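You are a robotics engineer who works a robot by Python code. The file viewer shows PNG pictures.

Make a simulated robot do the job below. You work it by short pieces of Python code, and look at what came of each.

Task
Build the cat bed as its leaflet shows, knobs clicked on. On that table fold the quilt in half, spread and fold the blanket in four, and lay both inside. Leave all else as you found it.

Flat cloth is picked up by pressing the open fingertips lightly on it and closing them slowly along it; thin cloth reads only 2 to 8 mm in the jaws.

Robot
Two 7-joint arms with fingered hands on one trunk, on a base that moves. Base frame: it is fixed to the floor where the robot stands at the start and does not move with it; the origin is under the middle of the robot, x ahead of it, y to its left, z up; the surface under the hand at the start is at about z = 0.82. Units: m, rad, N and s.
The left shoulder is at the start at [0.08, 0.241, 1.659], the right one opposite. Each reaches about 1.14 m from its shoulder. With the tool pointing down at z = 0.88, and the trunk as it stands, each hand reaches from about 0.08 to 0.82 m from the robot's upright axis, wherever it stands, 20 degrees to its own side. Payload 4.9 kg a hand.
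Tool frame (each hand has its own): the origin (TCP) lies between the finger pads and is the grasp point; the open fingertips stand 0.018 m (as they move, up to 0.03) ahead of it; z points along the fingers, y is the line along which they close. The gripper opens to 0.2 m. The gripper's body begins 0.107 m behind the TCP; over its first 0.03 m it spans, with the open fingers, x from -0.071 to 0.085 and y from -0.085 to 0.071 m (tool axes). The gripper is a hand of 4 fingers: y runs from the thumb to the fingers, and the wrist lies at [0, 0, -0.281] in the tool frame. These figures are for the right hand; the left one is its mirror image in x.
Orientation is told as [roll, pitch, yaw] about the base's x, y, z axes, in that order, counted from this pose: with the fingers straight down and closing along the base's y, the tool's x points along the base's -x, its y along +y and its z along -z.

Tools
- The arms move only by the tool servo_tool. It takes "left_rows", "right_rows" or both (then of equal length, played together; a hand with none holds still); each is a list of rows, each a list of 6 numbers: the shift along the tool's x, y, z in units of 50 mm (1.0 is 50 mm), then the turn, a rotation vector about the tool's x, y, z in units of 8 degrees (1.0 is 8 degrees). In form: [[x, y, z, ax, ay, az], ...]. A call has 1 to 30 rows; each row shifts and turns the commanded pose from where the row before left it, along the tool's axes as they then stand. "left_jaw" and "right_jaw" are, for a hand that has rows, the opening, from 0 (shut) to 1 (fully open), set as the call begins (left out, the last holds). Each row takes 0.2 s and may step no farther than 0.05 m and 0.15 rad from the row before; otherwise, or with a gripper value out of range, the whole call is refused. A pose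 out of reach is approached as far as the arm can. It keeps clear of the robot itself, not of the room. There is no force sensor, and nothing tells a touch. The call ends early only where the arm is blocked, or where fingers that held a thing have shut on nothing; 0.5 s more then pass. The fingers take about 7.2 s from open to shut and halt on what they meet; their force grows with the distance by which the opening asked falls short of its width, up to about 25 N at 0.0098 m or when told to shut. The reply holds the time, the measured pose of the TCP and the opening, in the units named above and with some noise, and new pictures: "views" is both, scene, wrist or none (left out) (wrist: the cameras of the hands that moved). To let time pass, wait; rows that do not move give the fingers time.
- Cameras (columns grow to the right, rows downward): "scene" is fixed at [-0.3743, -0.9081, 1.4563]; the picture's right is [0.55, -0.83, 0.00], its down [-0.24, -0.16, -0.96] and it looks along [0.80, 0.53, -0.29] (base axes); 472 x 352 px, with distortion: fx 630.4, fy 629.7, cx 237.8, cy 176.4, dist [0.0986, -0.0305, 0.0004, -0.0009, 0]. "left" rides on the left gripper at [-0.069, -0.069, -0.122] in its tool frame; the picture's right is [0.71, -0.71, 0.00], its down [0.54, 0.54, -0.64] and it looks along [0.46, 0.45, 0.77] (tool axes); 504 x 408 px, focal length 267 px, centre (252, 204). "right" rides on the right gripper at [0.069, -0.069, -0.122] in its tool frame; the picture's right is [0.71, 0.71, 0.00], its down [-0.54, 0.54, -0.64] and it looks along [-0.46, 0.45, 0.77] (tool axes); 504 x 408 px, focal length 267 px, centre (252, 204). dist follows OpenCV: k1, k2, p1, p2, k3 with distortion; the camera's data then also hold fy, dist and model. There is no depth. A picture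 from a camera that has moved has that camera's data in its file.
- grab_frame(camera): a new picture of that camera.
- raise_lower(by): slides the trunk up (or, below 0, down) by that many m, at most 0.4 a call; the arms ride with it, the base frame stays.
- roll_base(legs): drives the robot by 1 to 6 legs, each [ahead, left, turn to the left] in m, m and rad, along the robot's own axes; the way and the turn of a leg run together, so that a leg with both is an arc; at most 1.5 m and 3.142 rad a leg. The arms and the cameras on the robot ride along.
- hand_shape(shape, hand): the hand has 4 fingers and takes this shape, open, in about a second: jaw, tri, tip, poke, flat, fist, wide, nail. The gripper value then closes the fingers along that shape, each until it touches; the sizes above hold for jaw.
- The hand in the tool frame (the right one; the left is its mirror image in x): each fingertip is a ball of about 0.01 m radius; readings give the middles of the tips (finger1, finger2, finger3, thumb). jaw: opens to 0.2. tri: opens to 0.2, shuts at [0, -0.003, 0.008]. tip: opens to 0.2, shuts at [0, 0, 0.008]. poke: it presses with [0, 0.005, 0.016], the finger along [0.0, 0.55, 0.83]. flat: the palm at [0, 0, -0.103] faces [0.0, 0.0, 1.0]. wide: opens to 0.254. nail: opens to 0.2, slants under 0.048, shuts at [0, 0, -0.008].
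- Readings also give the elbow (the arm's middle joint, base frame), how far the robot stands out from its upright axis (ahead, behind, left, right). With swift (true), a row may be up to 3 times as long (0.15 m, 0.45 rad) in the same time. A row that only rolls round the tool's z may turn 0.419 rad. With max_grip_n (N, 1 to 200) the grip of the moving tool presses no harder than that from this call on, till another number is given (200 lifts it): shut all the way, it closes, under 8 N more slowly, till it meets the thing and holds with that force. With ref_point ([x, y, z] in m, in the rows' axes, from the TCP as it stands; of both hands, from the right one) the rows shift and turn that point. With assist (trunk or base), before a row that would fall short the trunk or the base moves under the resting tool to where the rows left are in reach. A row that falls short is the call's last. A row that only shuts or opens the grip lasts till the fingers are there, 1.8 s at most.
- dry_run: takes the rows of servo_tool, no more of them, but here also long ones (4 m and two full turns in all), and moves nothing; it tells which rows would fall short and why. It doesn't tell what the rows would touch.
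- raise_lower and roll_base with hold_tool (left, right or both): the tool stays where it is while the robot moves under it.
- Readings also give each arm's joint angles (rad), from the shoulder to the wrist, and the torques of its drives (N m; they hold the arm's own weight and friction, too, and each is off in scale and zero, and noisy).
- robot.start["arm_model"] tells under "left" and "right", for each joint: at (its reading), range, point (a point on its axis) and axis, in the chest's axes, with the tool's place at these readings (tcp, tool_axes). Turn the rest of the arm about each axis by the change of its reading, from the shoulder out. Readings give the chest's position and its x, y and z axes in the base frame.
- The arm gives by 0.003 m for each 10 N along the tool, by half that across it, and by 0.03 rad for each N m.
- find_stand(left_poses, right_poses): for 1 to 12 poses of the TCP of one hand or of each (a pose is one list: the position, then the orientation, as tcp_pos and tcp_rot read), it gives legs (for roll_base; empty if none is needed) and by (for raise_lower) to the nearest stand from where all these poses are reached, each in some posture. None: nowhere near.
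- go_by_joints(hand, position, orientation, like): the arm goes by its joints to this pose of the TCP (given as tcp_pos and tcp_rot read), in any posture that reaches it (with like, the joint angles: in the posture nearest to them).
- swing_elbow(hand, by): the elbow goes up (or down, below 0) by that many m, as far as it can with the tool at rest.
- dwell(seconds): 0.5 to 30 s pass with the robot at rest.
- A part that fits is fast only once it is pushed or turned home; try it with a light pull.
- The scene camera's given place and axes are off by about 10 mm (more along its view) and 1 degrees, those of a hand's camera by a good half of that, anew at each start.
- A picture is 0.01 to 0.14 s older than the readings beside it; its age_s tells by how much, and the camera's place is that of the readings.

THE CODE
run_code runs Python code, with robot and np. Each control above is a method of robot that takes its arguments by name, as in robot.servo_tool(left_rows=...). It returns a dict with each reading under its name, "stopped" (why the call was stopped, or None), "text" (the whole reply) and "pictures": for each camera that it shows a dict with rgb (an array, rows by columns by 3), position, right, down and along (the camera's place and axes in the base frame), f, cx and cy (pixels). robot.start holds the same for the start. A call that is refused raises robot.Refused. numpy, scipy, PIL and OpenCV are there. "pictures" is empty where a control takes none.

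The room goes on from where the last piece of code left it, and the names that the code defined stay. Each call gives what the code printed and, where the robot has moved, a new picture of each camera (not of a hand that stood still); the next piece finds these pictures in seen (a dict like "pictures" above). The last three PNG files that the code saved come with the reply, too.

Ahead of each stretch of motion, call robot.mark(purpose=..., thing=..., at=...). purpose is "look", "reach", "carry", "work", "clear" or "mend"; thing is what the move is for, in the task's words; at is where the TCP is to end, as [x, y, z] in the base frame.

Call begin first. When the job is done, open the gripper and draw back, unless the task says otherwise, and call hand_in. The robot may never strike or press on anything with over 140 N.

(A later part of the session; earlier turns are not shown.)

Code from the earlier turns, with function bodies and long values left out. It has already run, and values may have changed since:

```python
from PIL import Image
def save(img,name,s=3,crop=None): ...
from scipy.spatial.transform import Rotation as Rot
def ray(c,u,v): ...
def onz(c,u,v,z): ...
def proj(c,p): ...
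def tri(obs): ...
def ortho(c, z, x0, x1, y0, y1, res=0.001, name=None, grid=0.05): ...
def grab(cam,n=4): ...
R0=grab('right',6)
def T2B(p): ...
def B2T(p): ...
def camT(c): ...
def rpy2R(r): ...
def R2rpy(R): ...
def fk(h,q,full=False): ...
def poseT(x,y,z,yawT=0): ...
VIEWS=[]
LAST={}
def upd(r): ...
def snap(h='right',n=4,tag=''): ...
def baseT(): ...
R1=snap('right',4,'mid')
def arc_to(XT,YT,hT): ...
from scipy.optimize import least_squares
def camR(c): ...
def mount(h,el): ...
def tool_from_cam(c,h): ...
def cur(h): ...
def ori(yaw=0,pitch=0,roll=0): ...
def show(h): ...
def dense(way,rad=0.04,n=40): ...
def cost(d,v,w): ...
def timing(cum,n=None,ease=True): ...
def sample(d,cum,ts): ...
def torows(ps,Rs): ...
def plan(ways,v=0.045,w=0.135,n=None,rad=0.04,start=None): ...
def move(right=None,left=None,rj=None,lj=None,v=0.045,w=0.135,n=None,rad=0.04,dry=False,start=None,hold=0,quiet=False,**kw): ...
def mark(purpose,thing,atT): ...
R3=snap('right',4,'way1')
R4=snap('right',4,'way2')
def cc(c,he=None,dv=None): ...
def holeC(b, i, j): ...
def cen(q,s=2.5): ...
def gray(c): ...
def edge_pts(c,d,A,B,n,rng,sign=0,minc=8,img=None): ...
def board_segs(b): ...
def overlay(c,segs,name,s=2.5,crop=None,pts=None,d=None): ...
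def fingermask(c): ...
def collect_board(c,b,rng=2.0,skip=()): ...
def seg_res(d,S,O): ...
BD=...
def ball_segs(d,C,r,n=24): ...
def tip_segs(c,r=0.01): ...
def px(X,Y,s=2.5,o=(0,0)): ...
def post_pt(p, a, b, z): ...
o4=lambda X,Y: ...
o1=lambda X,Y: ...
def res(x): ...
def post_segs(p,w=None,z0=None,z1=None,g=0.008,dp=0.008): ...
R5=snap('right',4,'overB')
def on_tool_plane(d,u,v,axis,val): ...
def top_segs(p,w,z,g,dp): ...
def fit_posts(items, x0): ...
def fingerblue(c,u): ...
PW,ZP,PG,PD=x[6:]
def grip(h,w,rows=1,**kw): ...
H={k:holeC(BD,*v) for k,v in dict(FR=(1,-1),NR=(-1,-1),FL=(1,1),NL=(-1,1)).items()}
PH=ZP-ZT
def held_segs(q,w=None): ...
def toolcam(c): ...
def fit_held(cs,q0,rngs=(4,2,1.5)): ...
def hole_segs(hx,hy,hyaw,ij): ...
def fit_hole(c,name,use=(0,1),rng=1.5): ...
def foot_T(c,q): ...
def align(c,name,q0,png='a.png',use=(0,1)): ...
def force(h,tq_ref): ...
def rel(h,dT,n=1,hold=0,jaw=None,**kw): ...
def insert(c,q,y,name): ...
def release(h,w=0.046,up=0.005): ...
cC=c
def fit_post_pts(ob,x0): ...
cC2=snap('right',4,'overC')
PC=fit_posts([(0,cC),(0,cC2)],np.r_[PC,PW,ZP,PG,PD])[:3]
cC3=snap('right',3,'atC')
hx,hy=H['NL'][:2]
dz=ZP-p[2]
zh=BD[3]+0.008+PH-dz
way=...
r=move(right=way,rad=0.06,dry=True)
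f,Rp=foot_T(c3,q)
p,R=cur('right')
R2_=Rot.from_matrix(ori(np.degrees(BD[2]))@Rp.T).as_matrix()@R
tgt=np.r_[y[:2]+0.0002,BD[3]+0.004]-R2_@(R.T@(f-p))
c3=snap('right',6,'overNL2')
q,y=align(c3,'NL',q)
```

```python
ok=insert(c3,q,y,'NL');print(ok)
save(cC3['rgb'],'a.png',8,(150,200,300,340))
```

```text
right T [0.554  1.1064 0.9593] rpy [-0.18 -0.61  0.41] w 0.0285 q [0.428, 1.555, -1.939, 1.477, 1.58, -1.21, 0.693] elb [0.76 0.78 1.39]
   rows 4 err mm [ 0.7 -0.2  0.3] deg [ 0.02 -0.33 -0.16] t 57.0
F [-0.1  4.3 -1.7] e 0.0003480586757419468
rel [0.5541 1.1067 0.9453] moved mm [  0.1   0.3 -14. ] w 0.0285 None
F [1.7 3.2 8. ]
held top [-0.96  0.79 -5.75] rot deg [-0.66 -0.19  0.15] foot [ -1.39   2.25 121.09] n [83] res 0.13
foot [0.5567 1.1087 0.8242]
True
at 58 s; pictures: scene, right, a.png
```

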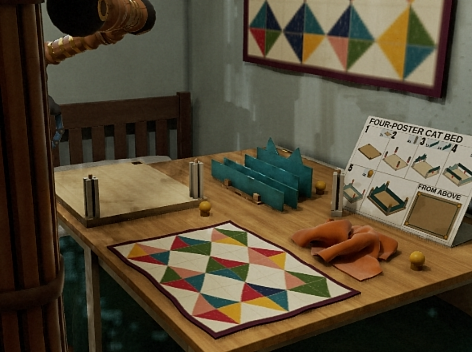

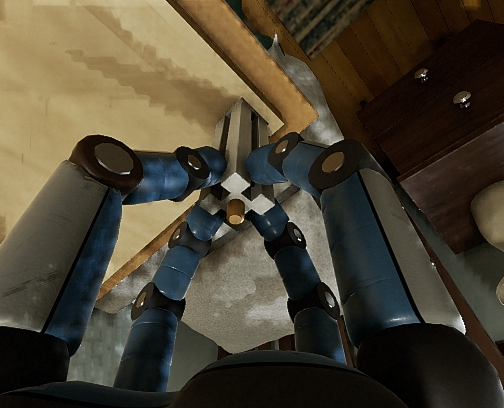

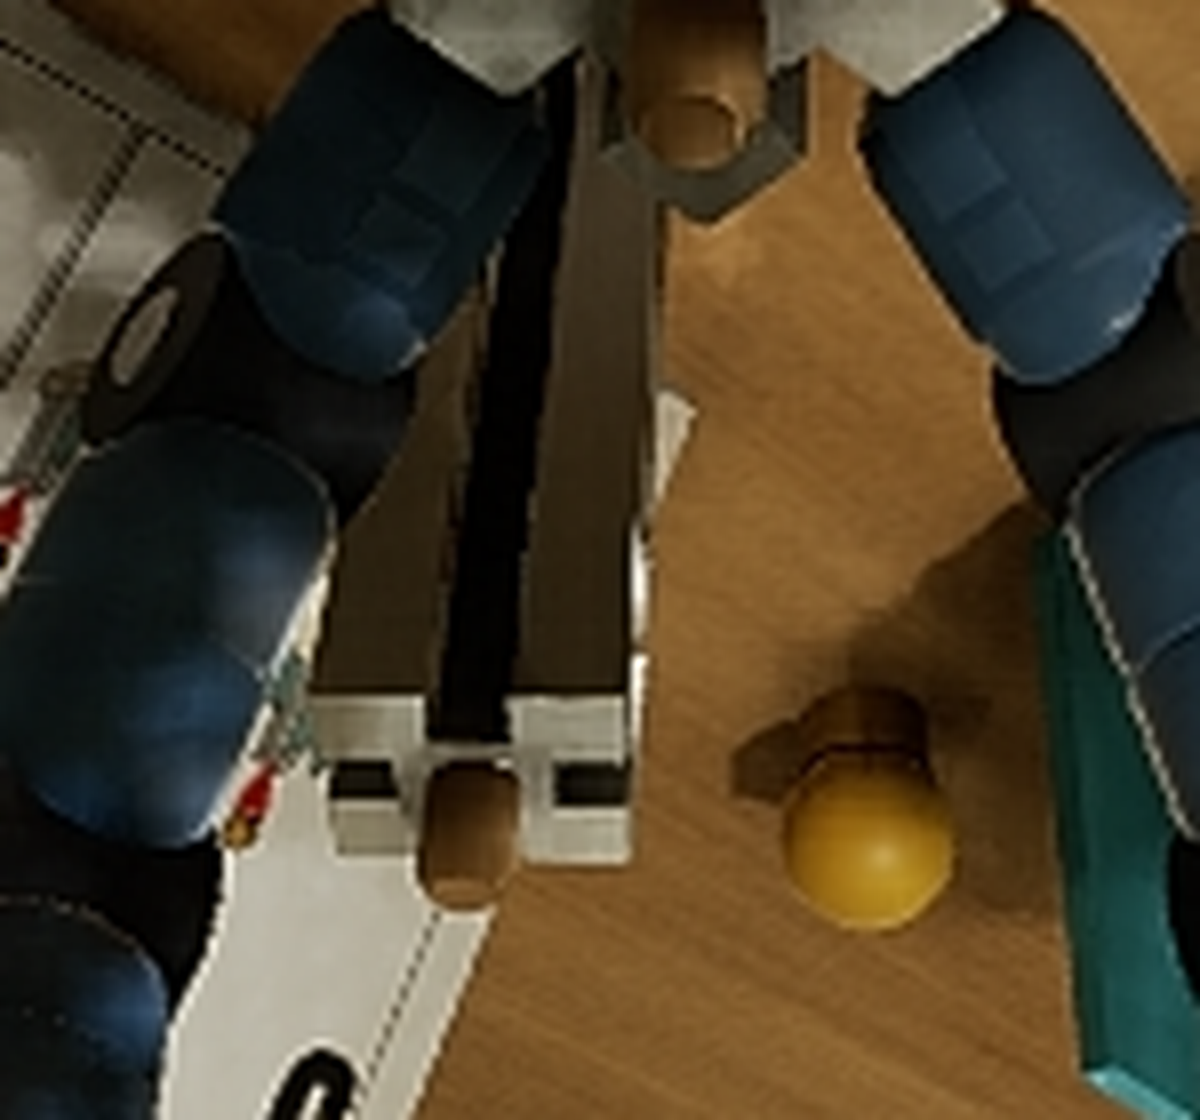

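```python
o=lambda X,Y:px(X,Y,8,(150,200))
PDD=fit_post_pts([(cC3,-1,-1,1,o(308,693)),(cC3,-1,1,1,o(628,695)),(cC3,1,1,1,o(630,862)),(cC3,1,-1,1,o(337,855))],[1.204,.374,.87])
PDD=fit_posts([(0,cC3),(0,cC2)],np.r_[PDD,PW,ZP,PG,PD])[:3];PDD[2]-=np.pi/2;print(PDD)
mark('clear','post',[0.554,1.108,1.02])
release('right',up=0.003)
p,R=cur('right');RD=ori(np.degrees(PDD[2]))
mark('reach','post',[PDD[0],PDD[1],0.943])
way=[([p[0],p[1],1.03],None),([0.85,0.78,1.04],ori(-15)),([1.06,0.45,1.03],ori(-35)),([PDD[0],PDD[1],1.0],RD)]
r=move(right=way,dry=True)
if 'every row' in r['text']:
    move(right=way)
    cD=snap('right',4,'overD');overlay(cD,post_segs(PDD),'a.png',3)
```

```text
[1.202  0.3712 0.8456] 48.4 [-0.3 -0.2  0.2  0.3  0.2 -0.1 -0.1  0.1]
[50, 46] 0.1970413092758566
[ 1.20252378  0.37144776 -0.73218934]
rel [0.5541 1.1058 0.9435] moved mm [ 0.  -0.8 -1.8] w 0.046 None
26 rows: every row is in reach
right fingertips at the last pose, as now bent (base frame): [[1.236, -0.105, 0.992], [1.278, -0.121, 0.993], [1.262, -0.163, 0.992], [1.221, -0.147, 0.993]]
right T [1.2019 0.3709 1.0006] rpy [ -0.22  -0.19 -42.06] w 0.046 q [1.801, 1.777, -2.213, 1.302, 1.988, -1.035, -0.3] elb [0.86 0.22 1.48]
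   rows 26 err mm [-0.6 -0.6  0.6] deg [-0.29  0.   -0.1 ] t 65.3
at 65 s; pictures: scene, right, a.png
```

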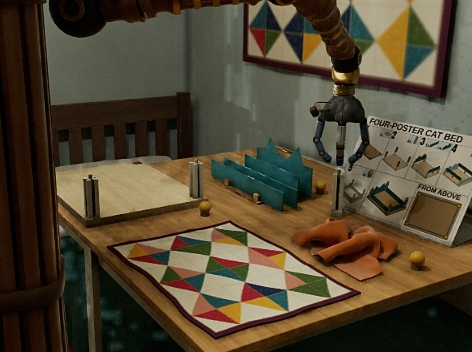

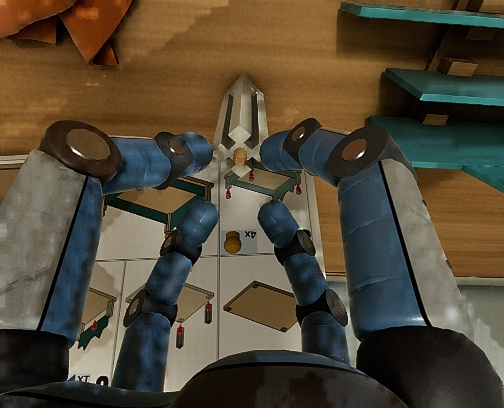

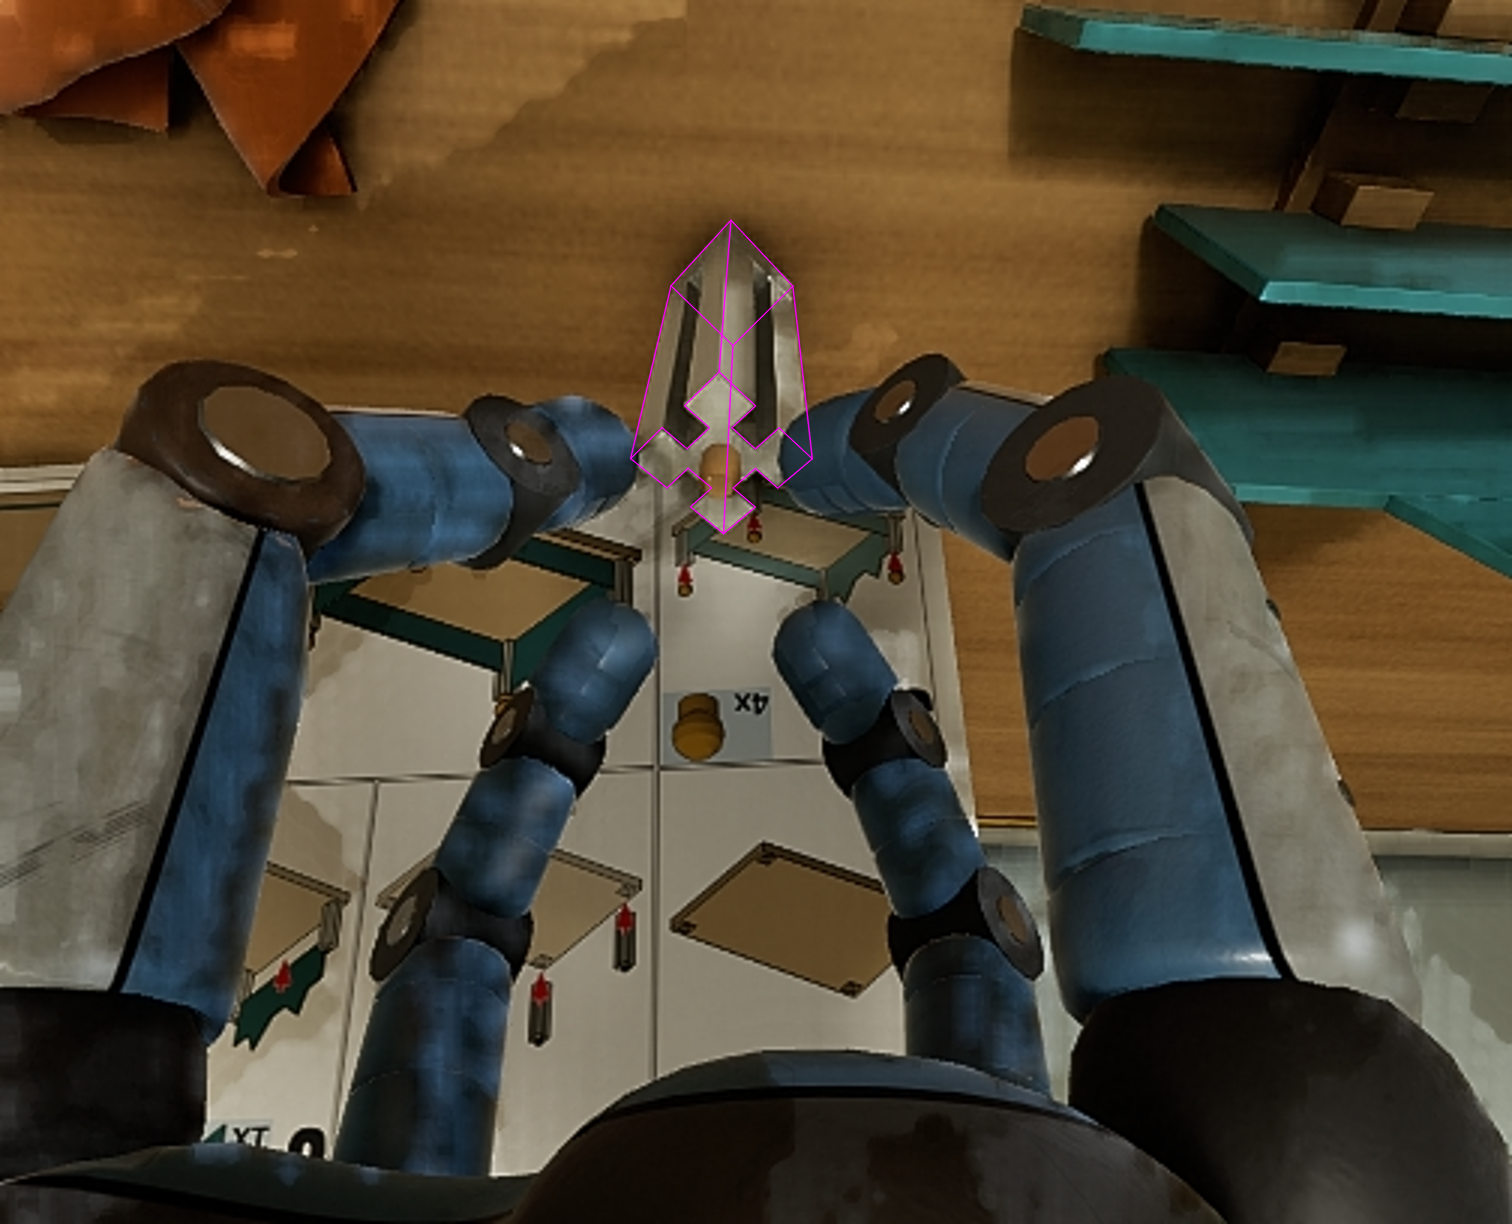

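```python
PDD=fit_posts([(0,cD)],np.r_[PDD,PW,ZP,PG,PD])[:3];print(PDD)
move(right=[([PDD[0],PDD[1],0.943],ori(np.degrees(PDD[2])))],v=0.02)
cD2=snap('right',3,'atD')
grip('right',0.0)
hx,hy=H['FL'][:2];mark('carry','post',[hx,hy,0.947])
p,R=cur('right');dz=ZP-p[2];zh=BD[3]+0.009+PH-dz
way=[(p+[-0.005,0,0.06],None),([1.10,0.47,1.065],ori(-30)),([1.0,0.75,1.06],ori(-10)),([hx,hy,1.02],ori(0.45)),([hx,hy,zh],ori(0.45))]
r=move(right=way,rad=0.05,dry=True)
if 'every row' in r['text']:
    move(right=way,rad=0.05)
    c3=snap('right',6,'overFL')
    q,y=align(c3,'FL',[-0.001,0.001,-dz,0,0,0])
```

```text
[50] 0.1506762250442715
[ 1.20288304  0.37131683 -0.72221904]
right T [1.2024 0.3715 0.9426] rpy [  0.31   0.36 -41.48] w 0.046 q [1.782, 1.684, -2.239, 1.241, 1.955, -0.986, -0.325] elb [0.87 0.22 1.43]
   rows 4 err mm [-0.5  0.2 -0.4] deg [ 0.47  0.06 -0.1 ] t 66.5
grip right 0.0277 [[0.0202, 0.0004, 0.0076], [-0.0006, 0.0226, 0.0076], [-0.0216, 0.0009, 0.008], [-0.0006, -0.0217, 0.0066]] None t 68.0
23 rows: every row is in reach
right fingertips at the last pose, as now bent (base frame): [[1.23, 0.68, 0.963], [1.259, 0.691, 0.964], [1.27, 0.663, 0.963], [1.241, 0.651, 0.964]]
right T [0.8826 1.1113 0.9707] rpy [-0.07  0.18  0.65] w 0.0277 q [0.616, 1.559, -2.004, 0.97, 1.817, -1.208, -0.052] elb [0.82 0.72 1.39]
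   rows 23 err mm [-1.5 -0.4 -1.8] deg [-0.07  0.18  0.2 ] t 73.1
held top [-1.02  0.54 -5.12] rot deg [0.44 0.16 0.48] foot [ -0.66  -0.43 121.73] n [103] res 0.14
hole [0.8838 1.1106 0.009 ] vs model mm [-0.3  -1.15  0.49] n 28 res 0.06147166501138031
foot [0.8829 1.1107 0.849 ] rpy [-0.51  0.34  0.16] foot-hole mm [-0.93  0.14  7.55]
at 73 s; pictures: scene, right, a.png
```

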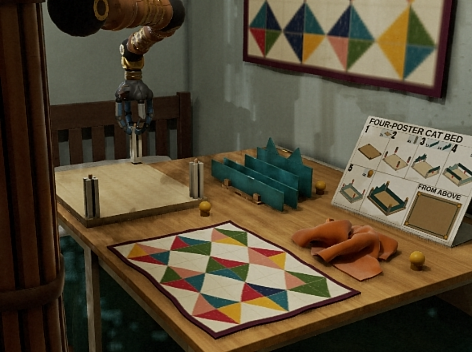

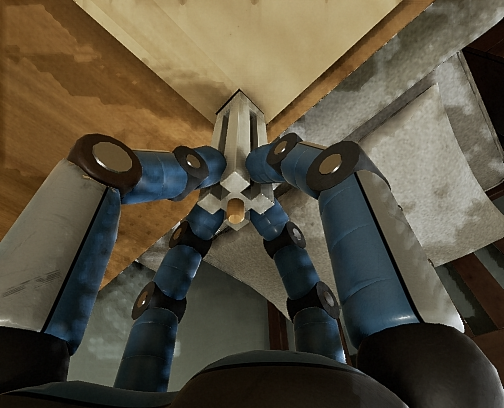

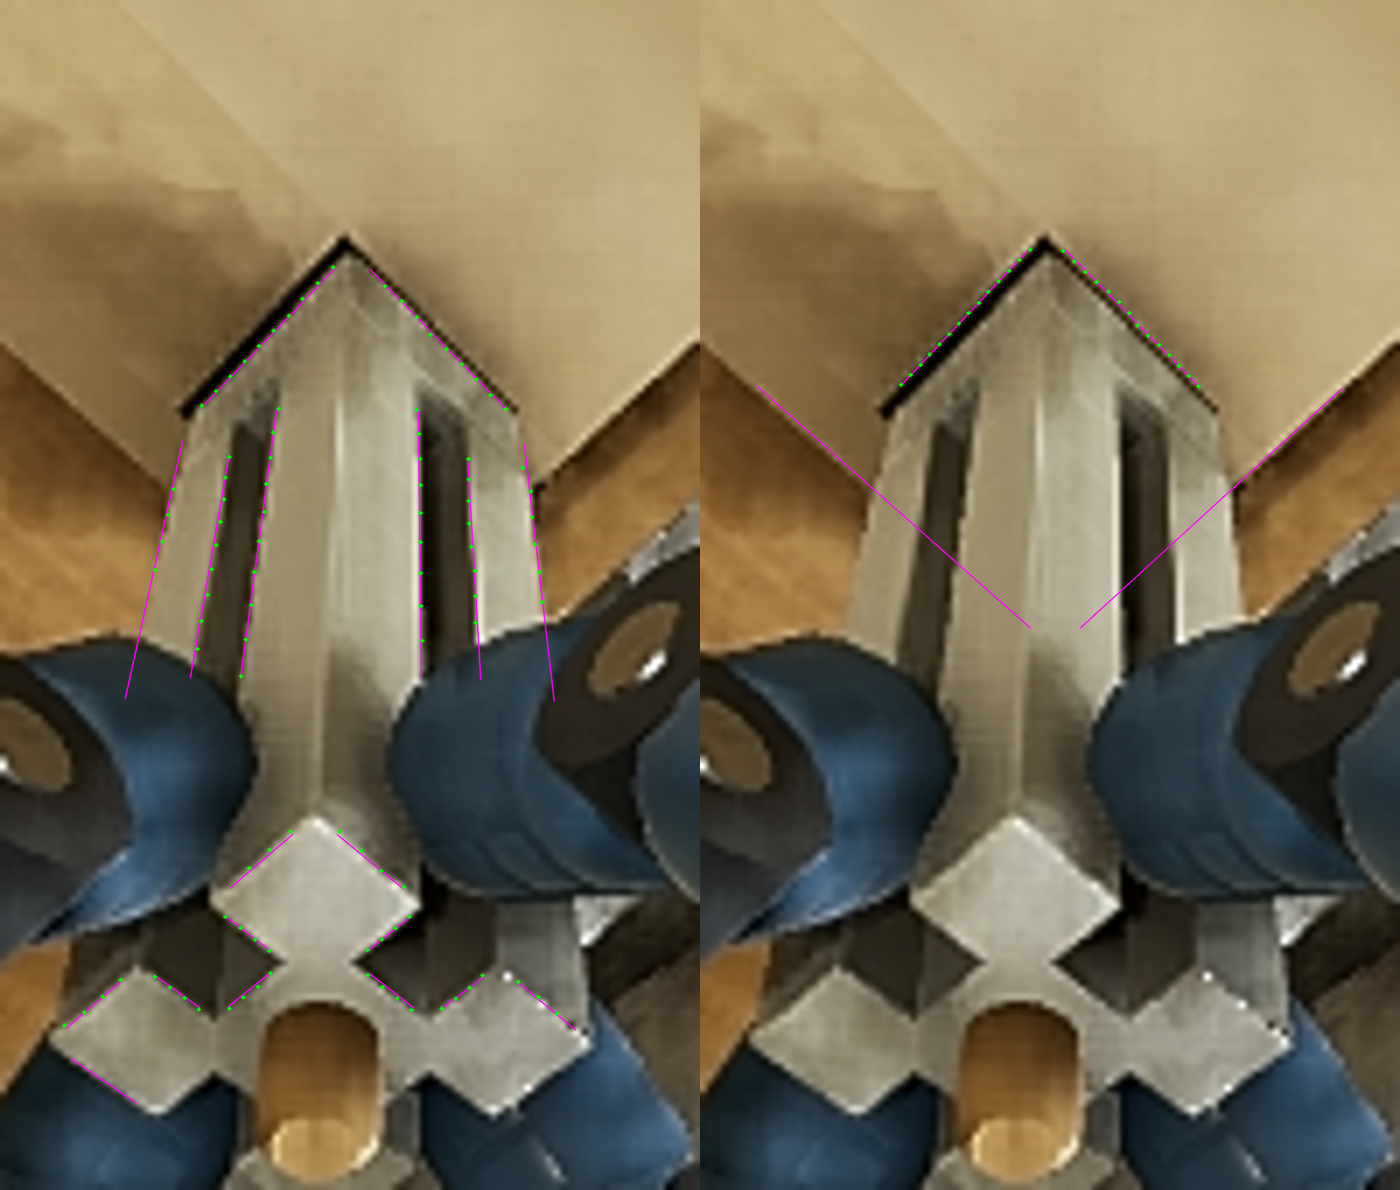

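```python
H['FL'][:2]=y[:2]
ok=insert(c3,q,y,'FL');print(ok)
for i,v in enumerate(VIEWS): print(i,v['hand'],v['tag'],end='; ')
save(R4['rgb'],'a.png',5,(20,90,300,330))
```

```text
right T [0.8831 1.1106 0.958 ] rpy [-0.01  0.12  0.66] w 0.0277 q [0.614, 1.539, -2.002, 0.96, 1.803, -1.199, -0.054] elb [0.82 0.72 1.38]
   rows 5 err mm [-0.7 -0.7 -0.1] deg [ 0.06 -0.06 -0.3 ] t 75.0
F [-0.5  0.   0.4] e -0.00010567297490948757
rel [0.8838 1.1105 0.9453] moved mm [  0.7  -0.1 -12.7] w 0.0281 None
F [ 0.2 -0.6 10.5]
held top [-0.83  0.62 -5.63] rot deg [ 0.34 -0.23  0.26] foot [ -1.35  -0.14 121.22] n [95] res 0.14
foot [0.885  1.1105 0.8241]
True
0 right start; 1 left start; 2 scene start; 3 right mid; 4 scene mid; 5 right stand; 6 scene stand; 7 left stand; 8 right way1; 9 right way2; 10 right overB; 11 scene overB; 12 right atB; 13 right gripB; 14 right liftB; 15 right overNR; 16 right inNR; 17 right seatNR; 18 right ; 19 right ; 20 right atA; 21 right overFR; 22 right seatFR; 23 right toC; 24 right toC2; 25 right overC; 26 right atC; 27 right overNL; 28 right overNL2; 29 right seatNL; 30 right overD; 31 right atD; 32 right overFL; 33 right seatFL;
at 76 s; pictures: scene, right, a.png
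```

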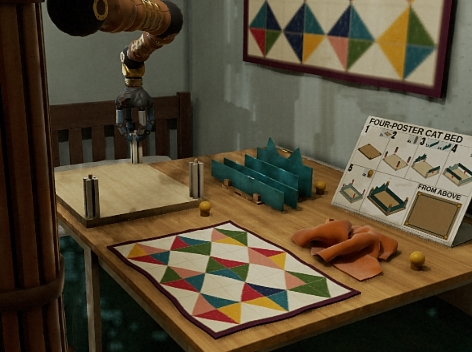

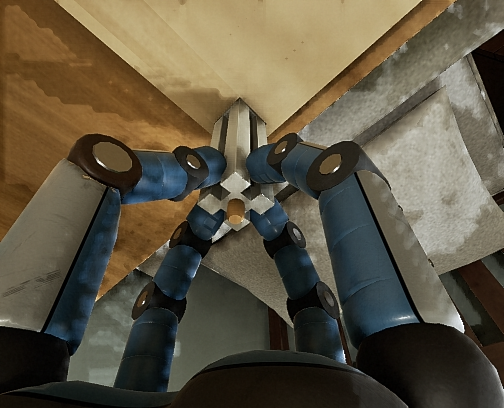

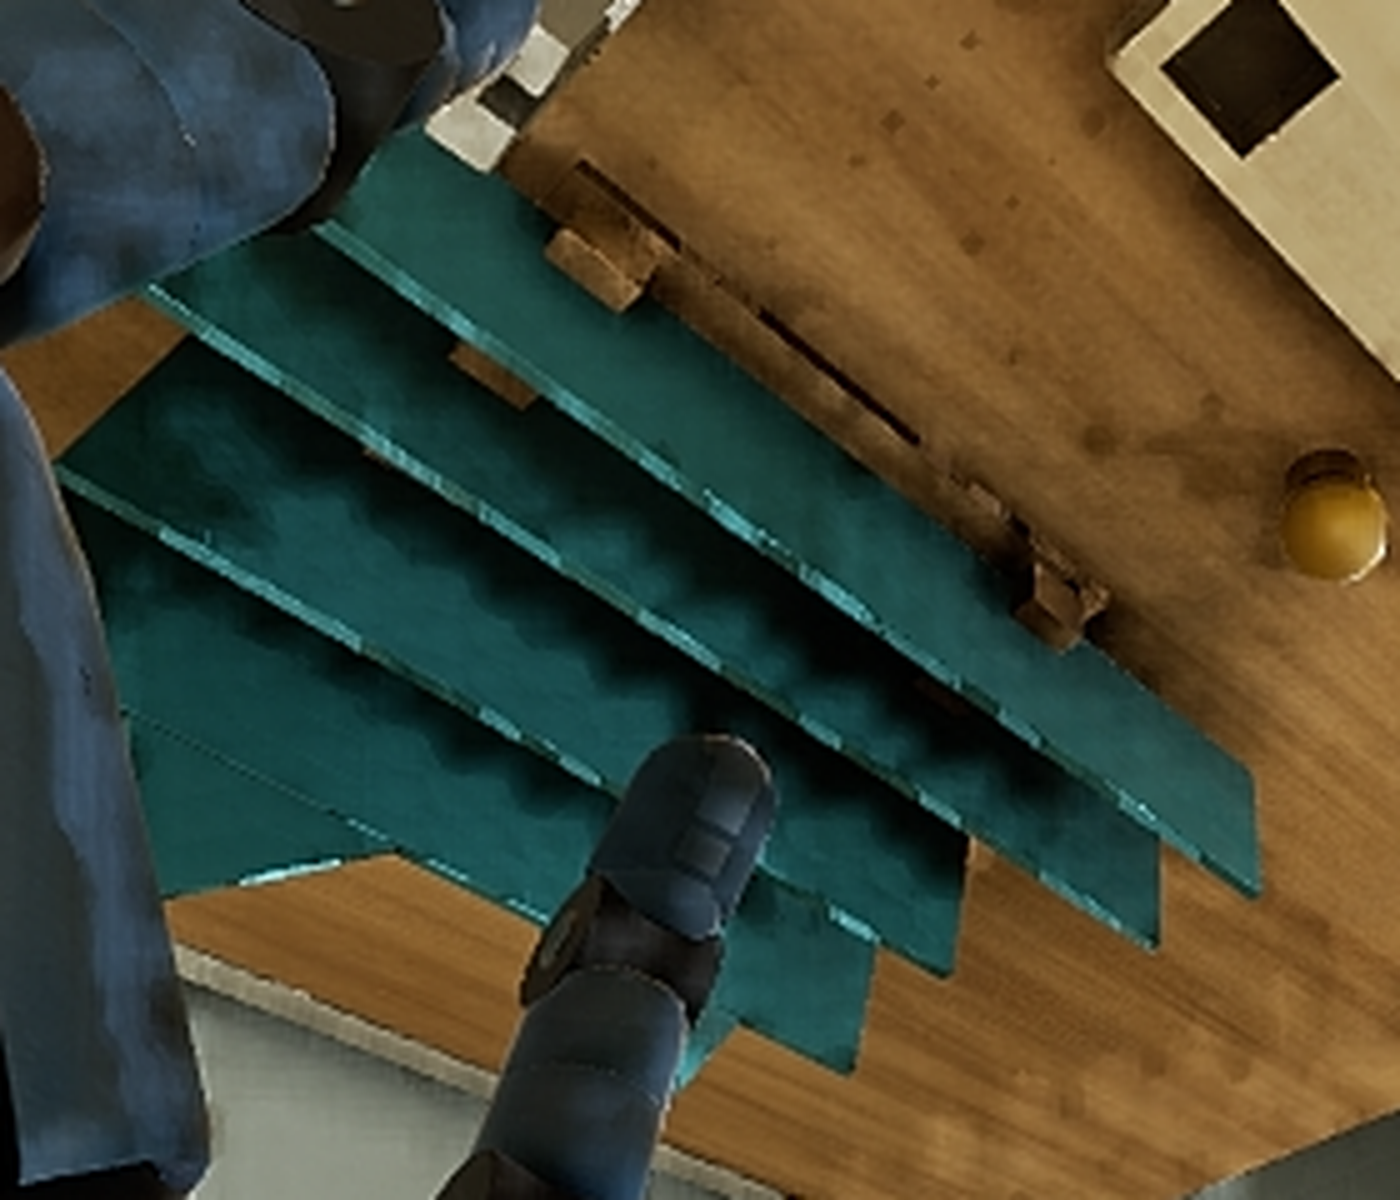

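```python
o4=lambda X,Y:(cc(R4),*px(X,Y,5,(20,90)));oD=lambda X,Y:(cc(cD),*px(X,Y,3));o0=lambda X,Y:(cc(R0),*px(X,Y,6,(70,230)));oC=lambda X,Y:(cc(cC),*px(X,Y));o5=lambda X,Y:(cc(R5),*px(X,Y));o1=lambda X,Y:(cc(R1),*px(X,Y));oA=lambda X,Y:(cc(VIEWS[20]),*px(X,Y,3))
pts={'S1 Rtop':[o4(317,226),o0(627,405),o5(270,318),oA(445,650)],'S1 Rbot':[o0(665,283),oC(530,303),o5(328,258)],'S1 Ltop':[o4(1260,893),o1(263,641)],'S1 Lbot':[o4(1255,772),o1(291,586)],
'S2 Rtop':[o4(150,286),o0(525,430),oD(1082,36),oA(370,727)],'S2 Ltop':[o4(1158,947),o1(198,639)],
'F Rtop':[o4(57,466),o0(490,562),oD(1264,292)],'F Ltop':[o4(949,975),o0(820,805),o5(676,808)],
'H Ltop':[o4(852,1074),o0(742,857),o5(621,859)],'H Lear':[o0(645,922),oC(688,842)],'H Rear':[oC(505,754),o5(285,812)],
'K1':[(cc(R1),*px(485,219)),(cc(R5),*px(877,131)),oC(989,184),(cc(R4),*px(572,49))],'K2':[o1(389,526),(cc(R3),*px(268,256)),(cc(R4),*px(716,491))],'K3':[(cc(cC2),*px(776,833,3)),(cc(cC3),*px(869,842,8,(150,200)))]}
PT={}
for k,v in pts.items():
    p,e=tri(v);PT[k]=p;print(k,p.round(4),e)
print(onz(*oD(1107,350),0.826),onz(*oD(1157,207),0.826))
```

```text
S1 Rtop [1.0951 0.4826 0.8567] [0.0417, 0.008, 0.0277, 0.0196]
S1 Rbot [1.0651 0.4562 0.8286] [0.0002, 0.0007, 0.0005]
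S1 Ltop [1.0718 0.8891 0.8819] [0.0008, 0.0008]
S1 Lbot [1.0856 0.9104 0.801 ] [0.0008, 0.0008]
S2 Rtop [1.131  0.475  0.8685] [0.0294, 0.0061, 0.0186, 0.0165]
S2 Ltop [1.1356 0.9034 0.8698] [0.0007, 0.0007]
F Rtop [1.169  0.5149 0.9047] [0.0016, 0.002, 0.0008]
F Ltop [1.1715 0.8267 0.904 ] [0.0009, 0.0017, 0.001]
H Ltop [1.2175 0.824  0.9259] [0.0005, 0.0006, 0.0005]
H Lear [1.2204 0.7498 0.9749] [0.0004, 0.0004]
H Rear [1.2208 0.5906 0.974 ] [0.0003, 0.0003]
K1 [0.8636 0.5626 0.8428] [0.0005, 0.0006, 0.0003, 0.0002]
K2 [0.9615 0.7937 0.8441] [0.0002, 0.0005, 0.0004]
K3 [1.2948 0.5614 0.8418] [0.0002, 0.0002]
[1.21661425 0.51494691 0.826     ] [1.16659178 0.5149751  0.826     ]
at 76 s; pictures: none, as the robot has not moved
```

```python
mark('clear','post',[0.884,1.111,1.0])
release('right',up=0.003)
p,R=cur('right')
move(right=[([p[0],p[1],1.0],None)],v=0.03)
cFL=snap('right',4,'FLfree')
mark('reach','head board',[1.219,0.67,0.92])
way=[([0.93,1.04,1.04],ori(-8)),([1.19,0.70,1.04],ori(-44.5)),([1.219,0.670,0.98],ori(-44.5))]
r=move(right=way,dry=True)
if 'every row' in r['text']:
    move(right=way,rj=0.026)
    cH=snap('right',6,'overHead');save(cH['rgb'],'a.png',3)
    overlay(cFL,post_segs([H['FL'][0],H['FL'][1],BD[2]],None,BD[3],ZP+0.0035),'b.png',7,(180,60,300,200))
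```

```text
rel [0.8833 1.1108 0.9427] moved mm [-0.5  0.3 -2.6] w 0.0484 None
right T [0.8836 1.1104 1.    ] rpy [0.07 0.07 0.62] w 0.0464 q [0.635, 1.593, -1.984, 1.005, 1.82, -1.234, -0.038] elb [0.83 0.71 1.41]
   rows 2 err mm [ 0.3 -0.4 -0. ] deg [ 0.07 -0.06 -0.01] t 78.1
15 rows: every row is in reach
right fingertips at the last pose, as now bent (base frame): [[1.374, 0.165, 0.974], [1.416, 0.147, 0.974], [1.399, 0.104, 0.974], [1.356, 0.122, 0.974]]
right T [1.2211 0.6716 0.9822] rpy [ -0.2   -0.02 -44.22] w 0.0265 q [1.347, 1.62, -2.073, 1.028, 1.89, -1.173, 0.024] elb [0.92 0.41 1.41]
   rows 15 err mm [2.1 1.6 2.2] deg [-0.16  0.12  0.28] t 82.0
at 82 s; pictures: scene, right, a.png, b.png
```

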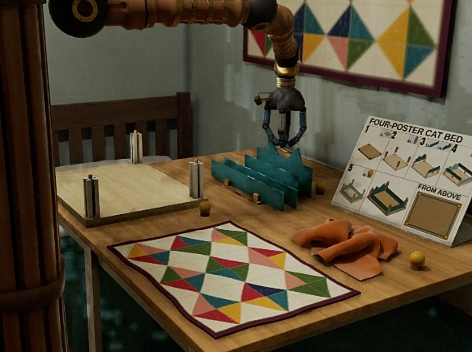

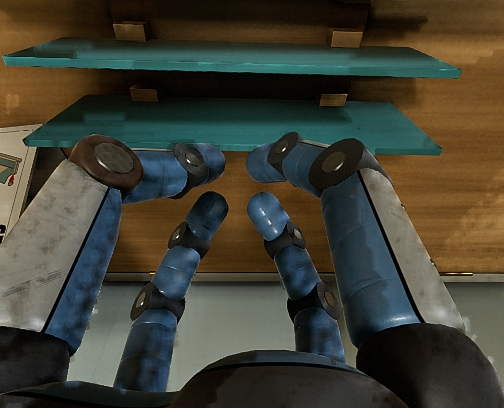

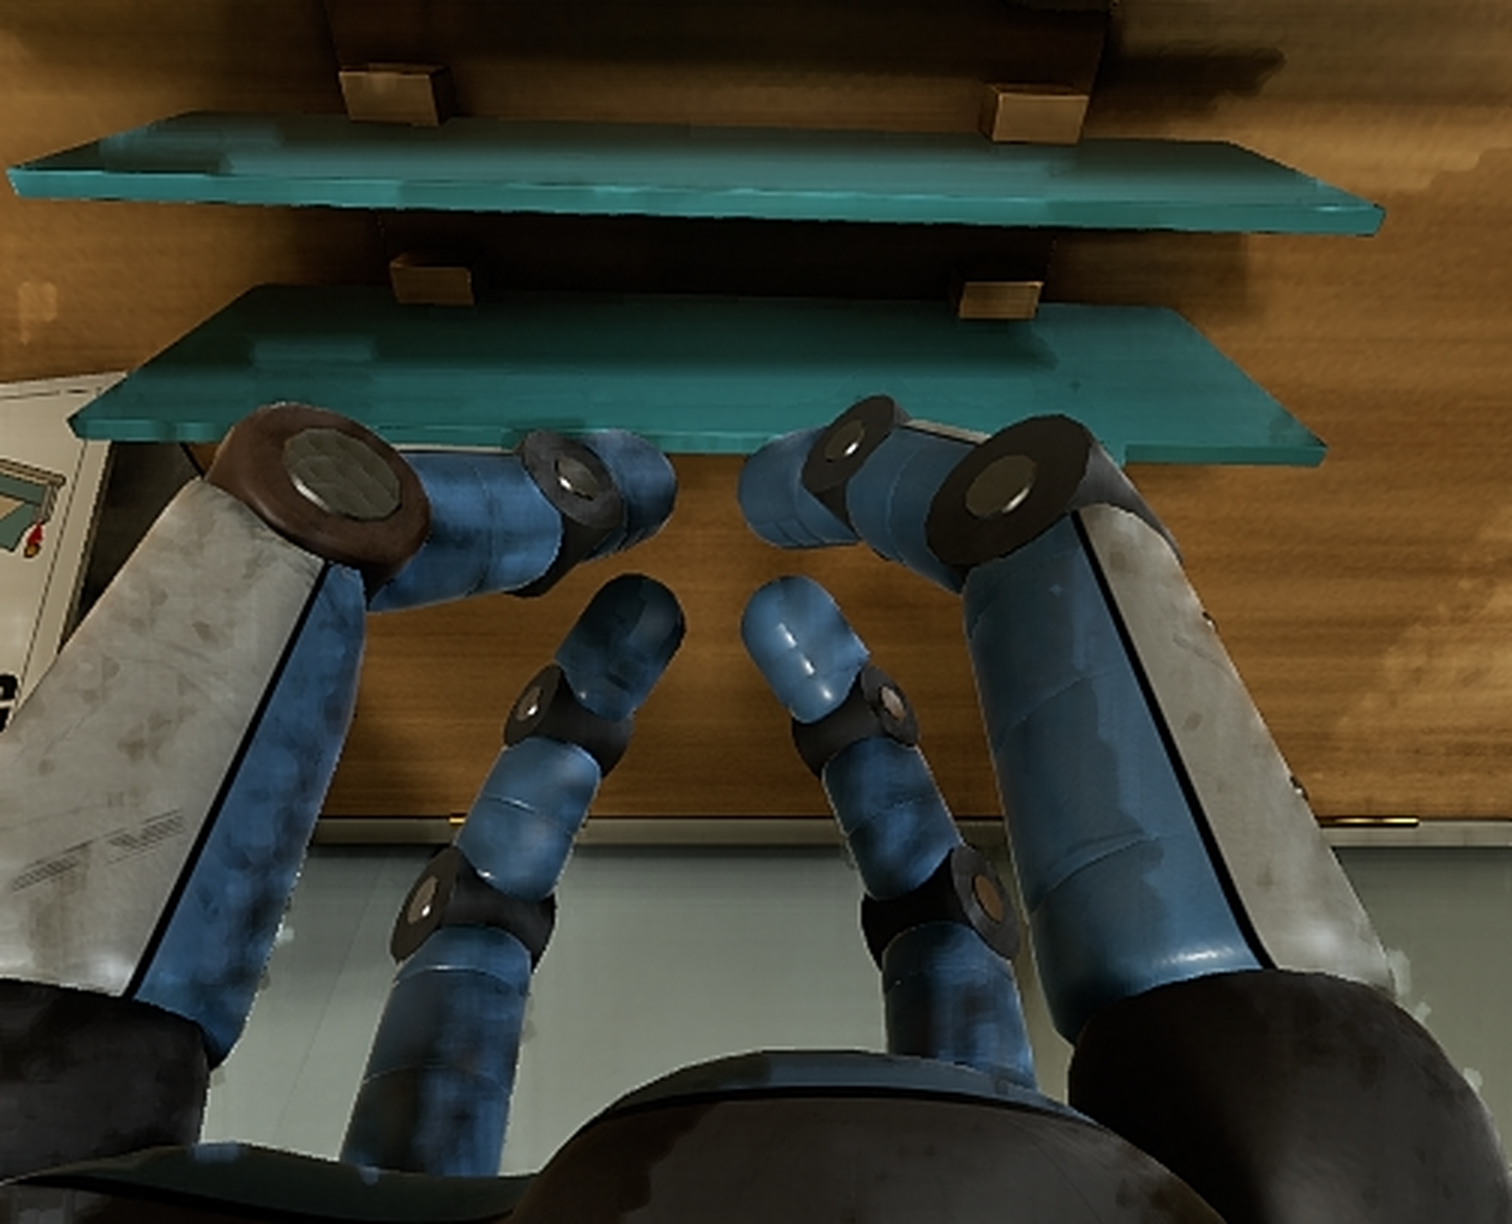

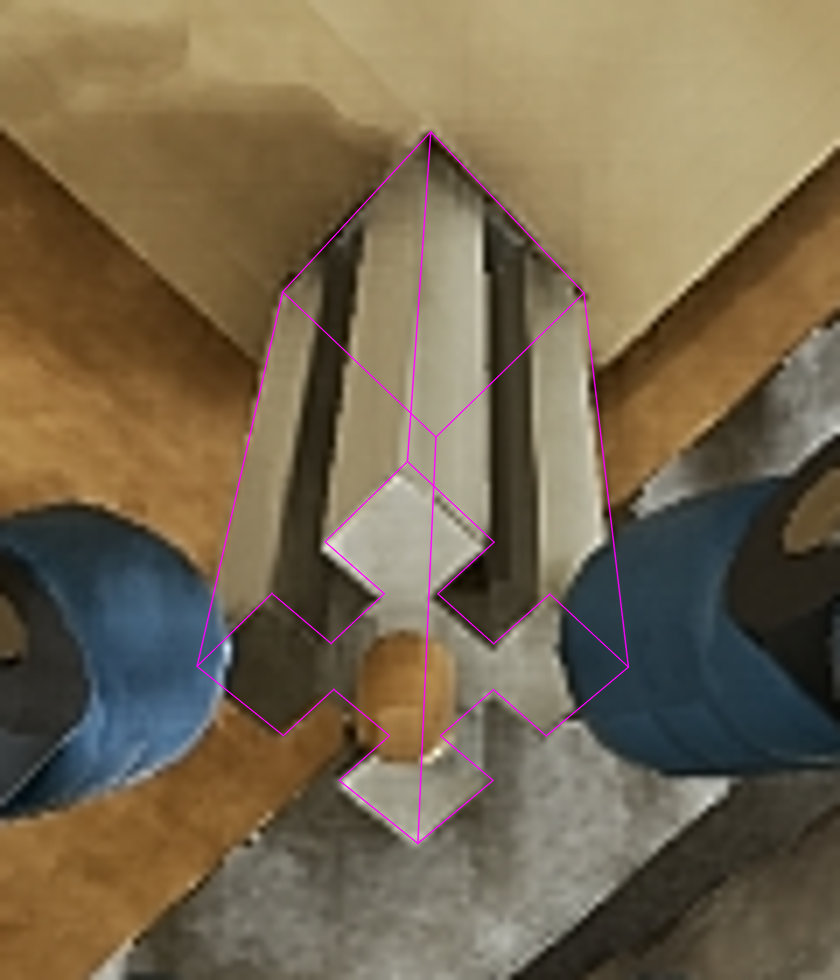

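```python
def pan_pt(P,a,b,c):
    "P: x,y,ztop,yaw,lean,L,Ht,t ; a along (+1 left), b across (+1 far), c 1 top / 0 bottom"
    R=Rot.from_euler('yz',[P[4],P[3]]).as_matrix();return P[:3]+R@np.array([b*P[7]/2,a*P[5]/2,-(1-c)*P[6]])
oH=lambda X,Y:(cc(cH),*px(X,Y,3))
def fit_pan(ob,P0):
    P0=np.array(P0,float)
    s=least_squares(lambda P:np.r_[np.concatenate([proj(o[0],pan_pt(P,*k))-np.array(o[1:]) for k,o in ob])/.5,(P[4]-P0[4])/.03,(P[2]-P[6]-0.826)/.002],P0,loss='soft_l1')
    print(s.x.round(4),(s.fun*.5).round(1));return s.x
HB=fit_pan([((-1,-1,1),oH(68,420)),((-1,1,1),oH(77,437)),((1,-1,1),oH(1327,447)),((1,1,1),oH(1322,465)),((-1,-1,0),oH(255,287)),((1,-1,0),oH(1172,311)),((1,0,1),o4(852,1074)),((1,0,1),o5(621,859)),((1,0,1),o0(742,857)),((-1,-1,0),oD(1107,350))],[1.219,.67,.926,0,0,.312,.1,.006])
FB=fit_pan([((-1,-1,1),oH(8,169)),((-1,1,1),oH(17,193)),((1,-1,1),oH(1386,209)),((1,1,1),oH(1377,235)),((-1,-1,0),oH(188,112)),((1,-1,0),oH(1230,142)),((1,0,1),o4(949,975)),((1,0,1),o5(676,808)),((-1,-1,0),oD(1157,207)),((-1,-1,1),oD(1268,283)),((-1,1,1),oD(1260,300))],[1.17,.67,.904,0,0,.312,.08,.006])
def pan_segs(P):
    S=[]
    for b in(-1,1): S+=[(pan_pt(P,-1,b,1),pan_pt(P,1,b,1)),(pan_pt(P,-1,b,0),pan_pt(P,1,b,0)),(pan_pt(P,-1,b,0),pan_pt(P,-1,b,1)),(pan_pt(P,1,b,0),pan_pt(P,1,b,1))]
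    return S
overlay(cH,pan_segs(HB)+pan_segs(FB),'a.png',3,(0,0,504,200))
ZPI=ZP+0.0035
TOP={}
TOP['FL']=fit_posts([(0,cFL)],np.r_[H['FL'][0]+.001,H['FL'][1],BD[2],PW,ZPI,PG,PD])[:3];print(TOP,H['FL'])
TOP['FR']=fit_posts([(0,cC)],np.r_[H['FR'][0],H['FR'][1],BD[2],PW,ZPI,PG,PD])[:3];print(TOP,H['FR'])
```

```text
[ 1.2194  0.6691  0.925  -0.0084 -0.0013  0.3111  0.0967  0.0045] [-0.1 -0.1  0.1 -0.1  0.7  0.2 -0.5 -0.5  0.4 -0.   0.4 -0.2 -0.7 -0.  -0.9  0.2 -0.9 -0.  -0.3  0.2 -0.   0.6]
[ 1.1694  0.6691  0.905  -0.0077  0.0016  0.3111  0.0766  0.0046] [-0.7  0.6  0.2  0.3  0.1  0.1 -0.4 -1.4  0.9  0.   1.   0.3 -0.7  0.3 -0.8  0.1 -0.1 -0.4  0.  -0.6 -0.1 -0.3  0.   0.6]
[40] 0.11016903572664666
{'FL': array([0.88477196, 1.11059199, 0.01692215])} [0.88383433 1.11057687 0.84141722]
[49] 0.13633974707218469
{'FL': array([0.88477196, 1.11059199, 0.01692215]), 'FR': array([0.88831827, 0.66136727, 0.01866561])} [0.88794132 0.6612088  0.84141722]
at 82 s; pictures: a.png
```

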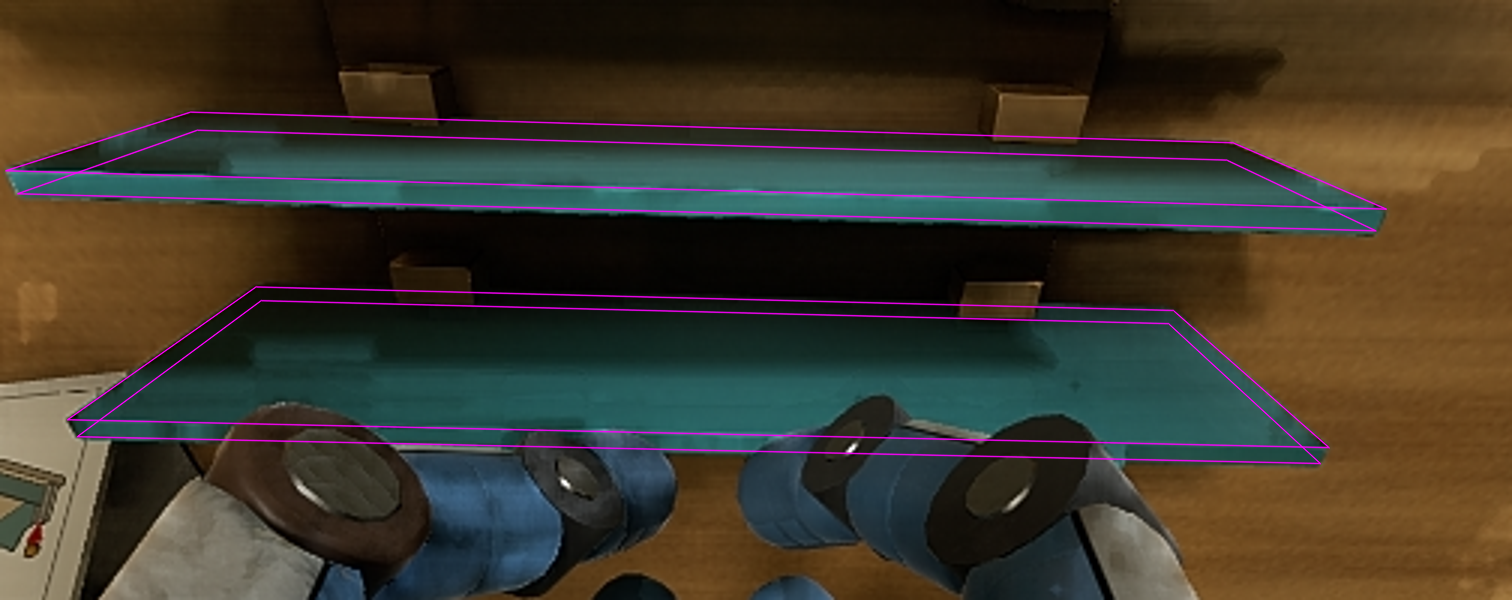

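```python
move(right=[([HB[0],HB[1],0.917],ori(-45+np.degrees(HB[3])))],v=0.02)
c=snap('right',3,'atHead');i1=overlay(c,pan_segs(HB),None,2,(0,0,504,300))
grip('right',0.0)
cg=snap('right',4,'gripHead');show('right')
i2=overlay(cg,pan_segs(HB),None,2,(0,0,504,300))
Image.fromarray(np.vstack([i1,i2])).save('a.png')
```

```text
right T [1.2203 0.6696 0.9168] rpy [  0.02   0.02 -45.6 ] w 0.0265 q [1.318, 1.522, -2.1, 0.948, 1.857, -1.114, 0.021] elb [0.92 0.43 1.37]
   rows 5 err mm [ 0.9  0.5 -0.2] deg [ 0.03 -0.   -0.12] t 83.7
grip right 0.0105 [[0.0108, -0.0015, 0.0054], [-0.0022, 0.0126, 0.0062], [-0.0134, 0.0035, 0.0075], [0.0003, -0.0109, 0.0073]] None t 85.2
right T [1.2197 0.6692 0.9167] rpy [ -0.02   0.01 -45.74] w 0.0105 q [1.321, 1.524, -2.1, 0.953, 1.857, -1.114, 0.024] elb [0.92 0.42 1.37]
at 85 s; pictures: scene, right, a.png
```

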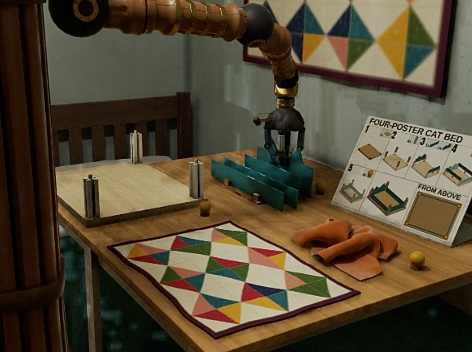

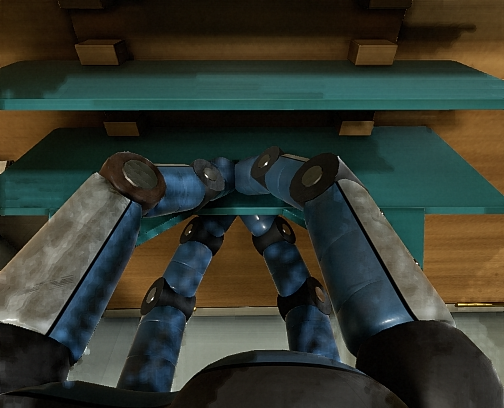

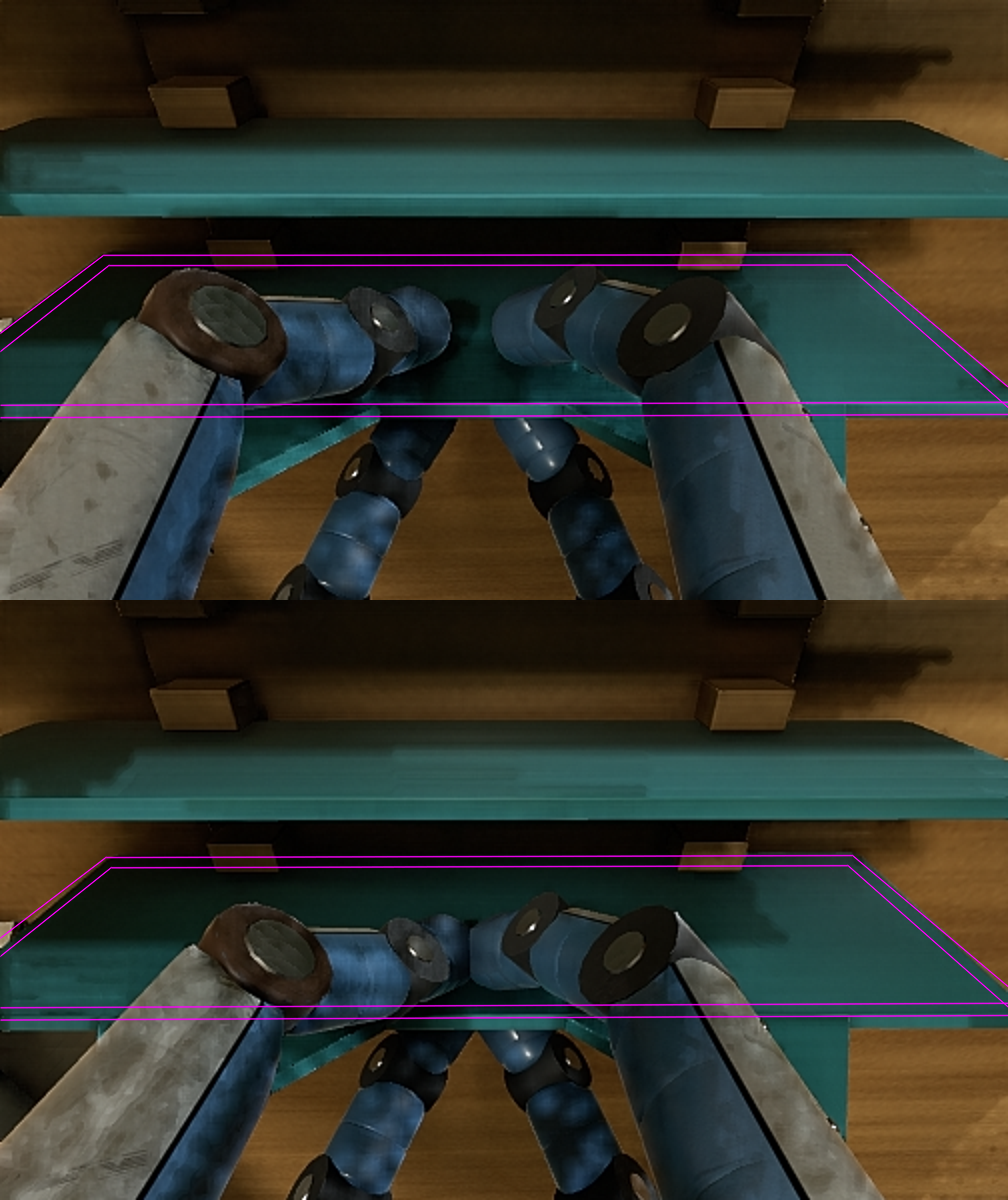

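```python
cx_,cy_=(H['FL'][:2]+H['NL'][:2])/2
mark('carry','head board',[cx_,cy_,0.93])
p,R=cur('right')
move(right=[(p+[0,0,0.04],None),(p+[-0.02,0.01,0.11],None)],v=0.025)
cl=snap('right',6,'liftHead');print(LAST['right_fingertips'])
save(cl['rgb'],'a.png',3)
S=snap('scene',4);save(S['rgb'],'b.png',6,(200,50,360,220))
```

```text
right T [1.1988 0.6796 1.0267] rpy [  0.01  -0.03 -45.64] w 0.0105 q [1.386, 1.705, -2.063, 1.169, 1.906, -1.18, 0.127] elb [0.92 0.4  1.45]
   rows 7 err mm [-1.   0.5 -0. ] deg [-0.01 -0.05  0.1 ] t 87.1
[[0.0108, -0.0015, 0.0054], [-0.0013, 0.0134, 0.0065], [-0.0129, 0.0015, 0.0068], [0.0003, -0.0109, 0.0073]]
at 87 s; pictures: scene, right, a.png, b.png
```

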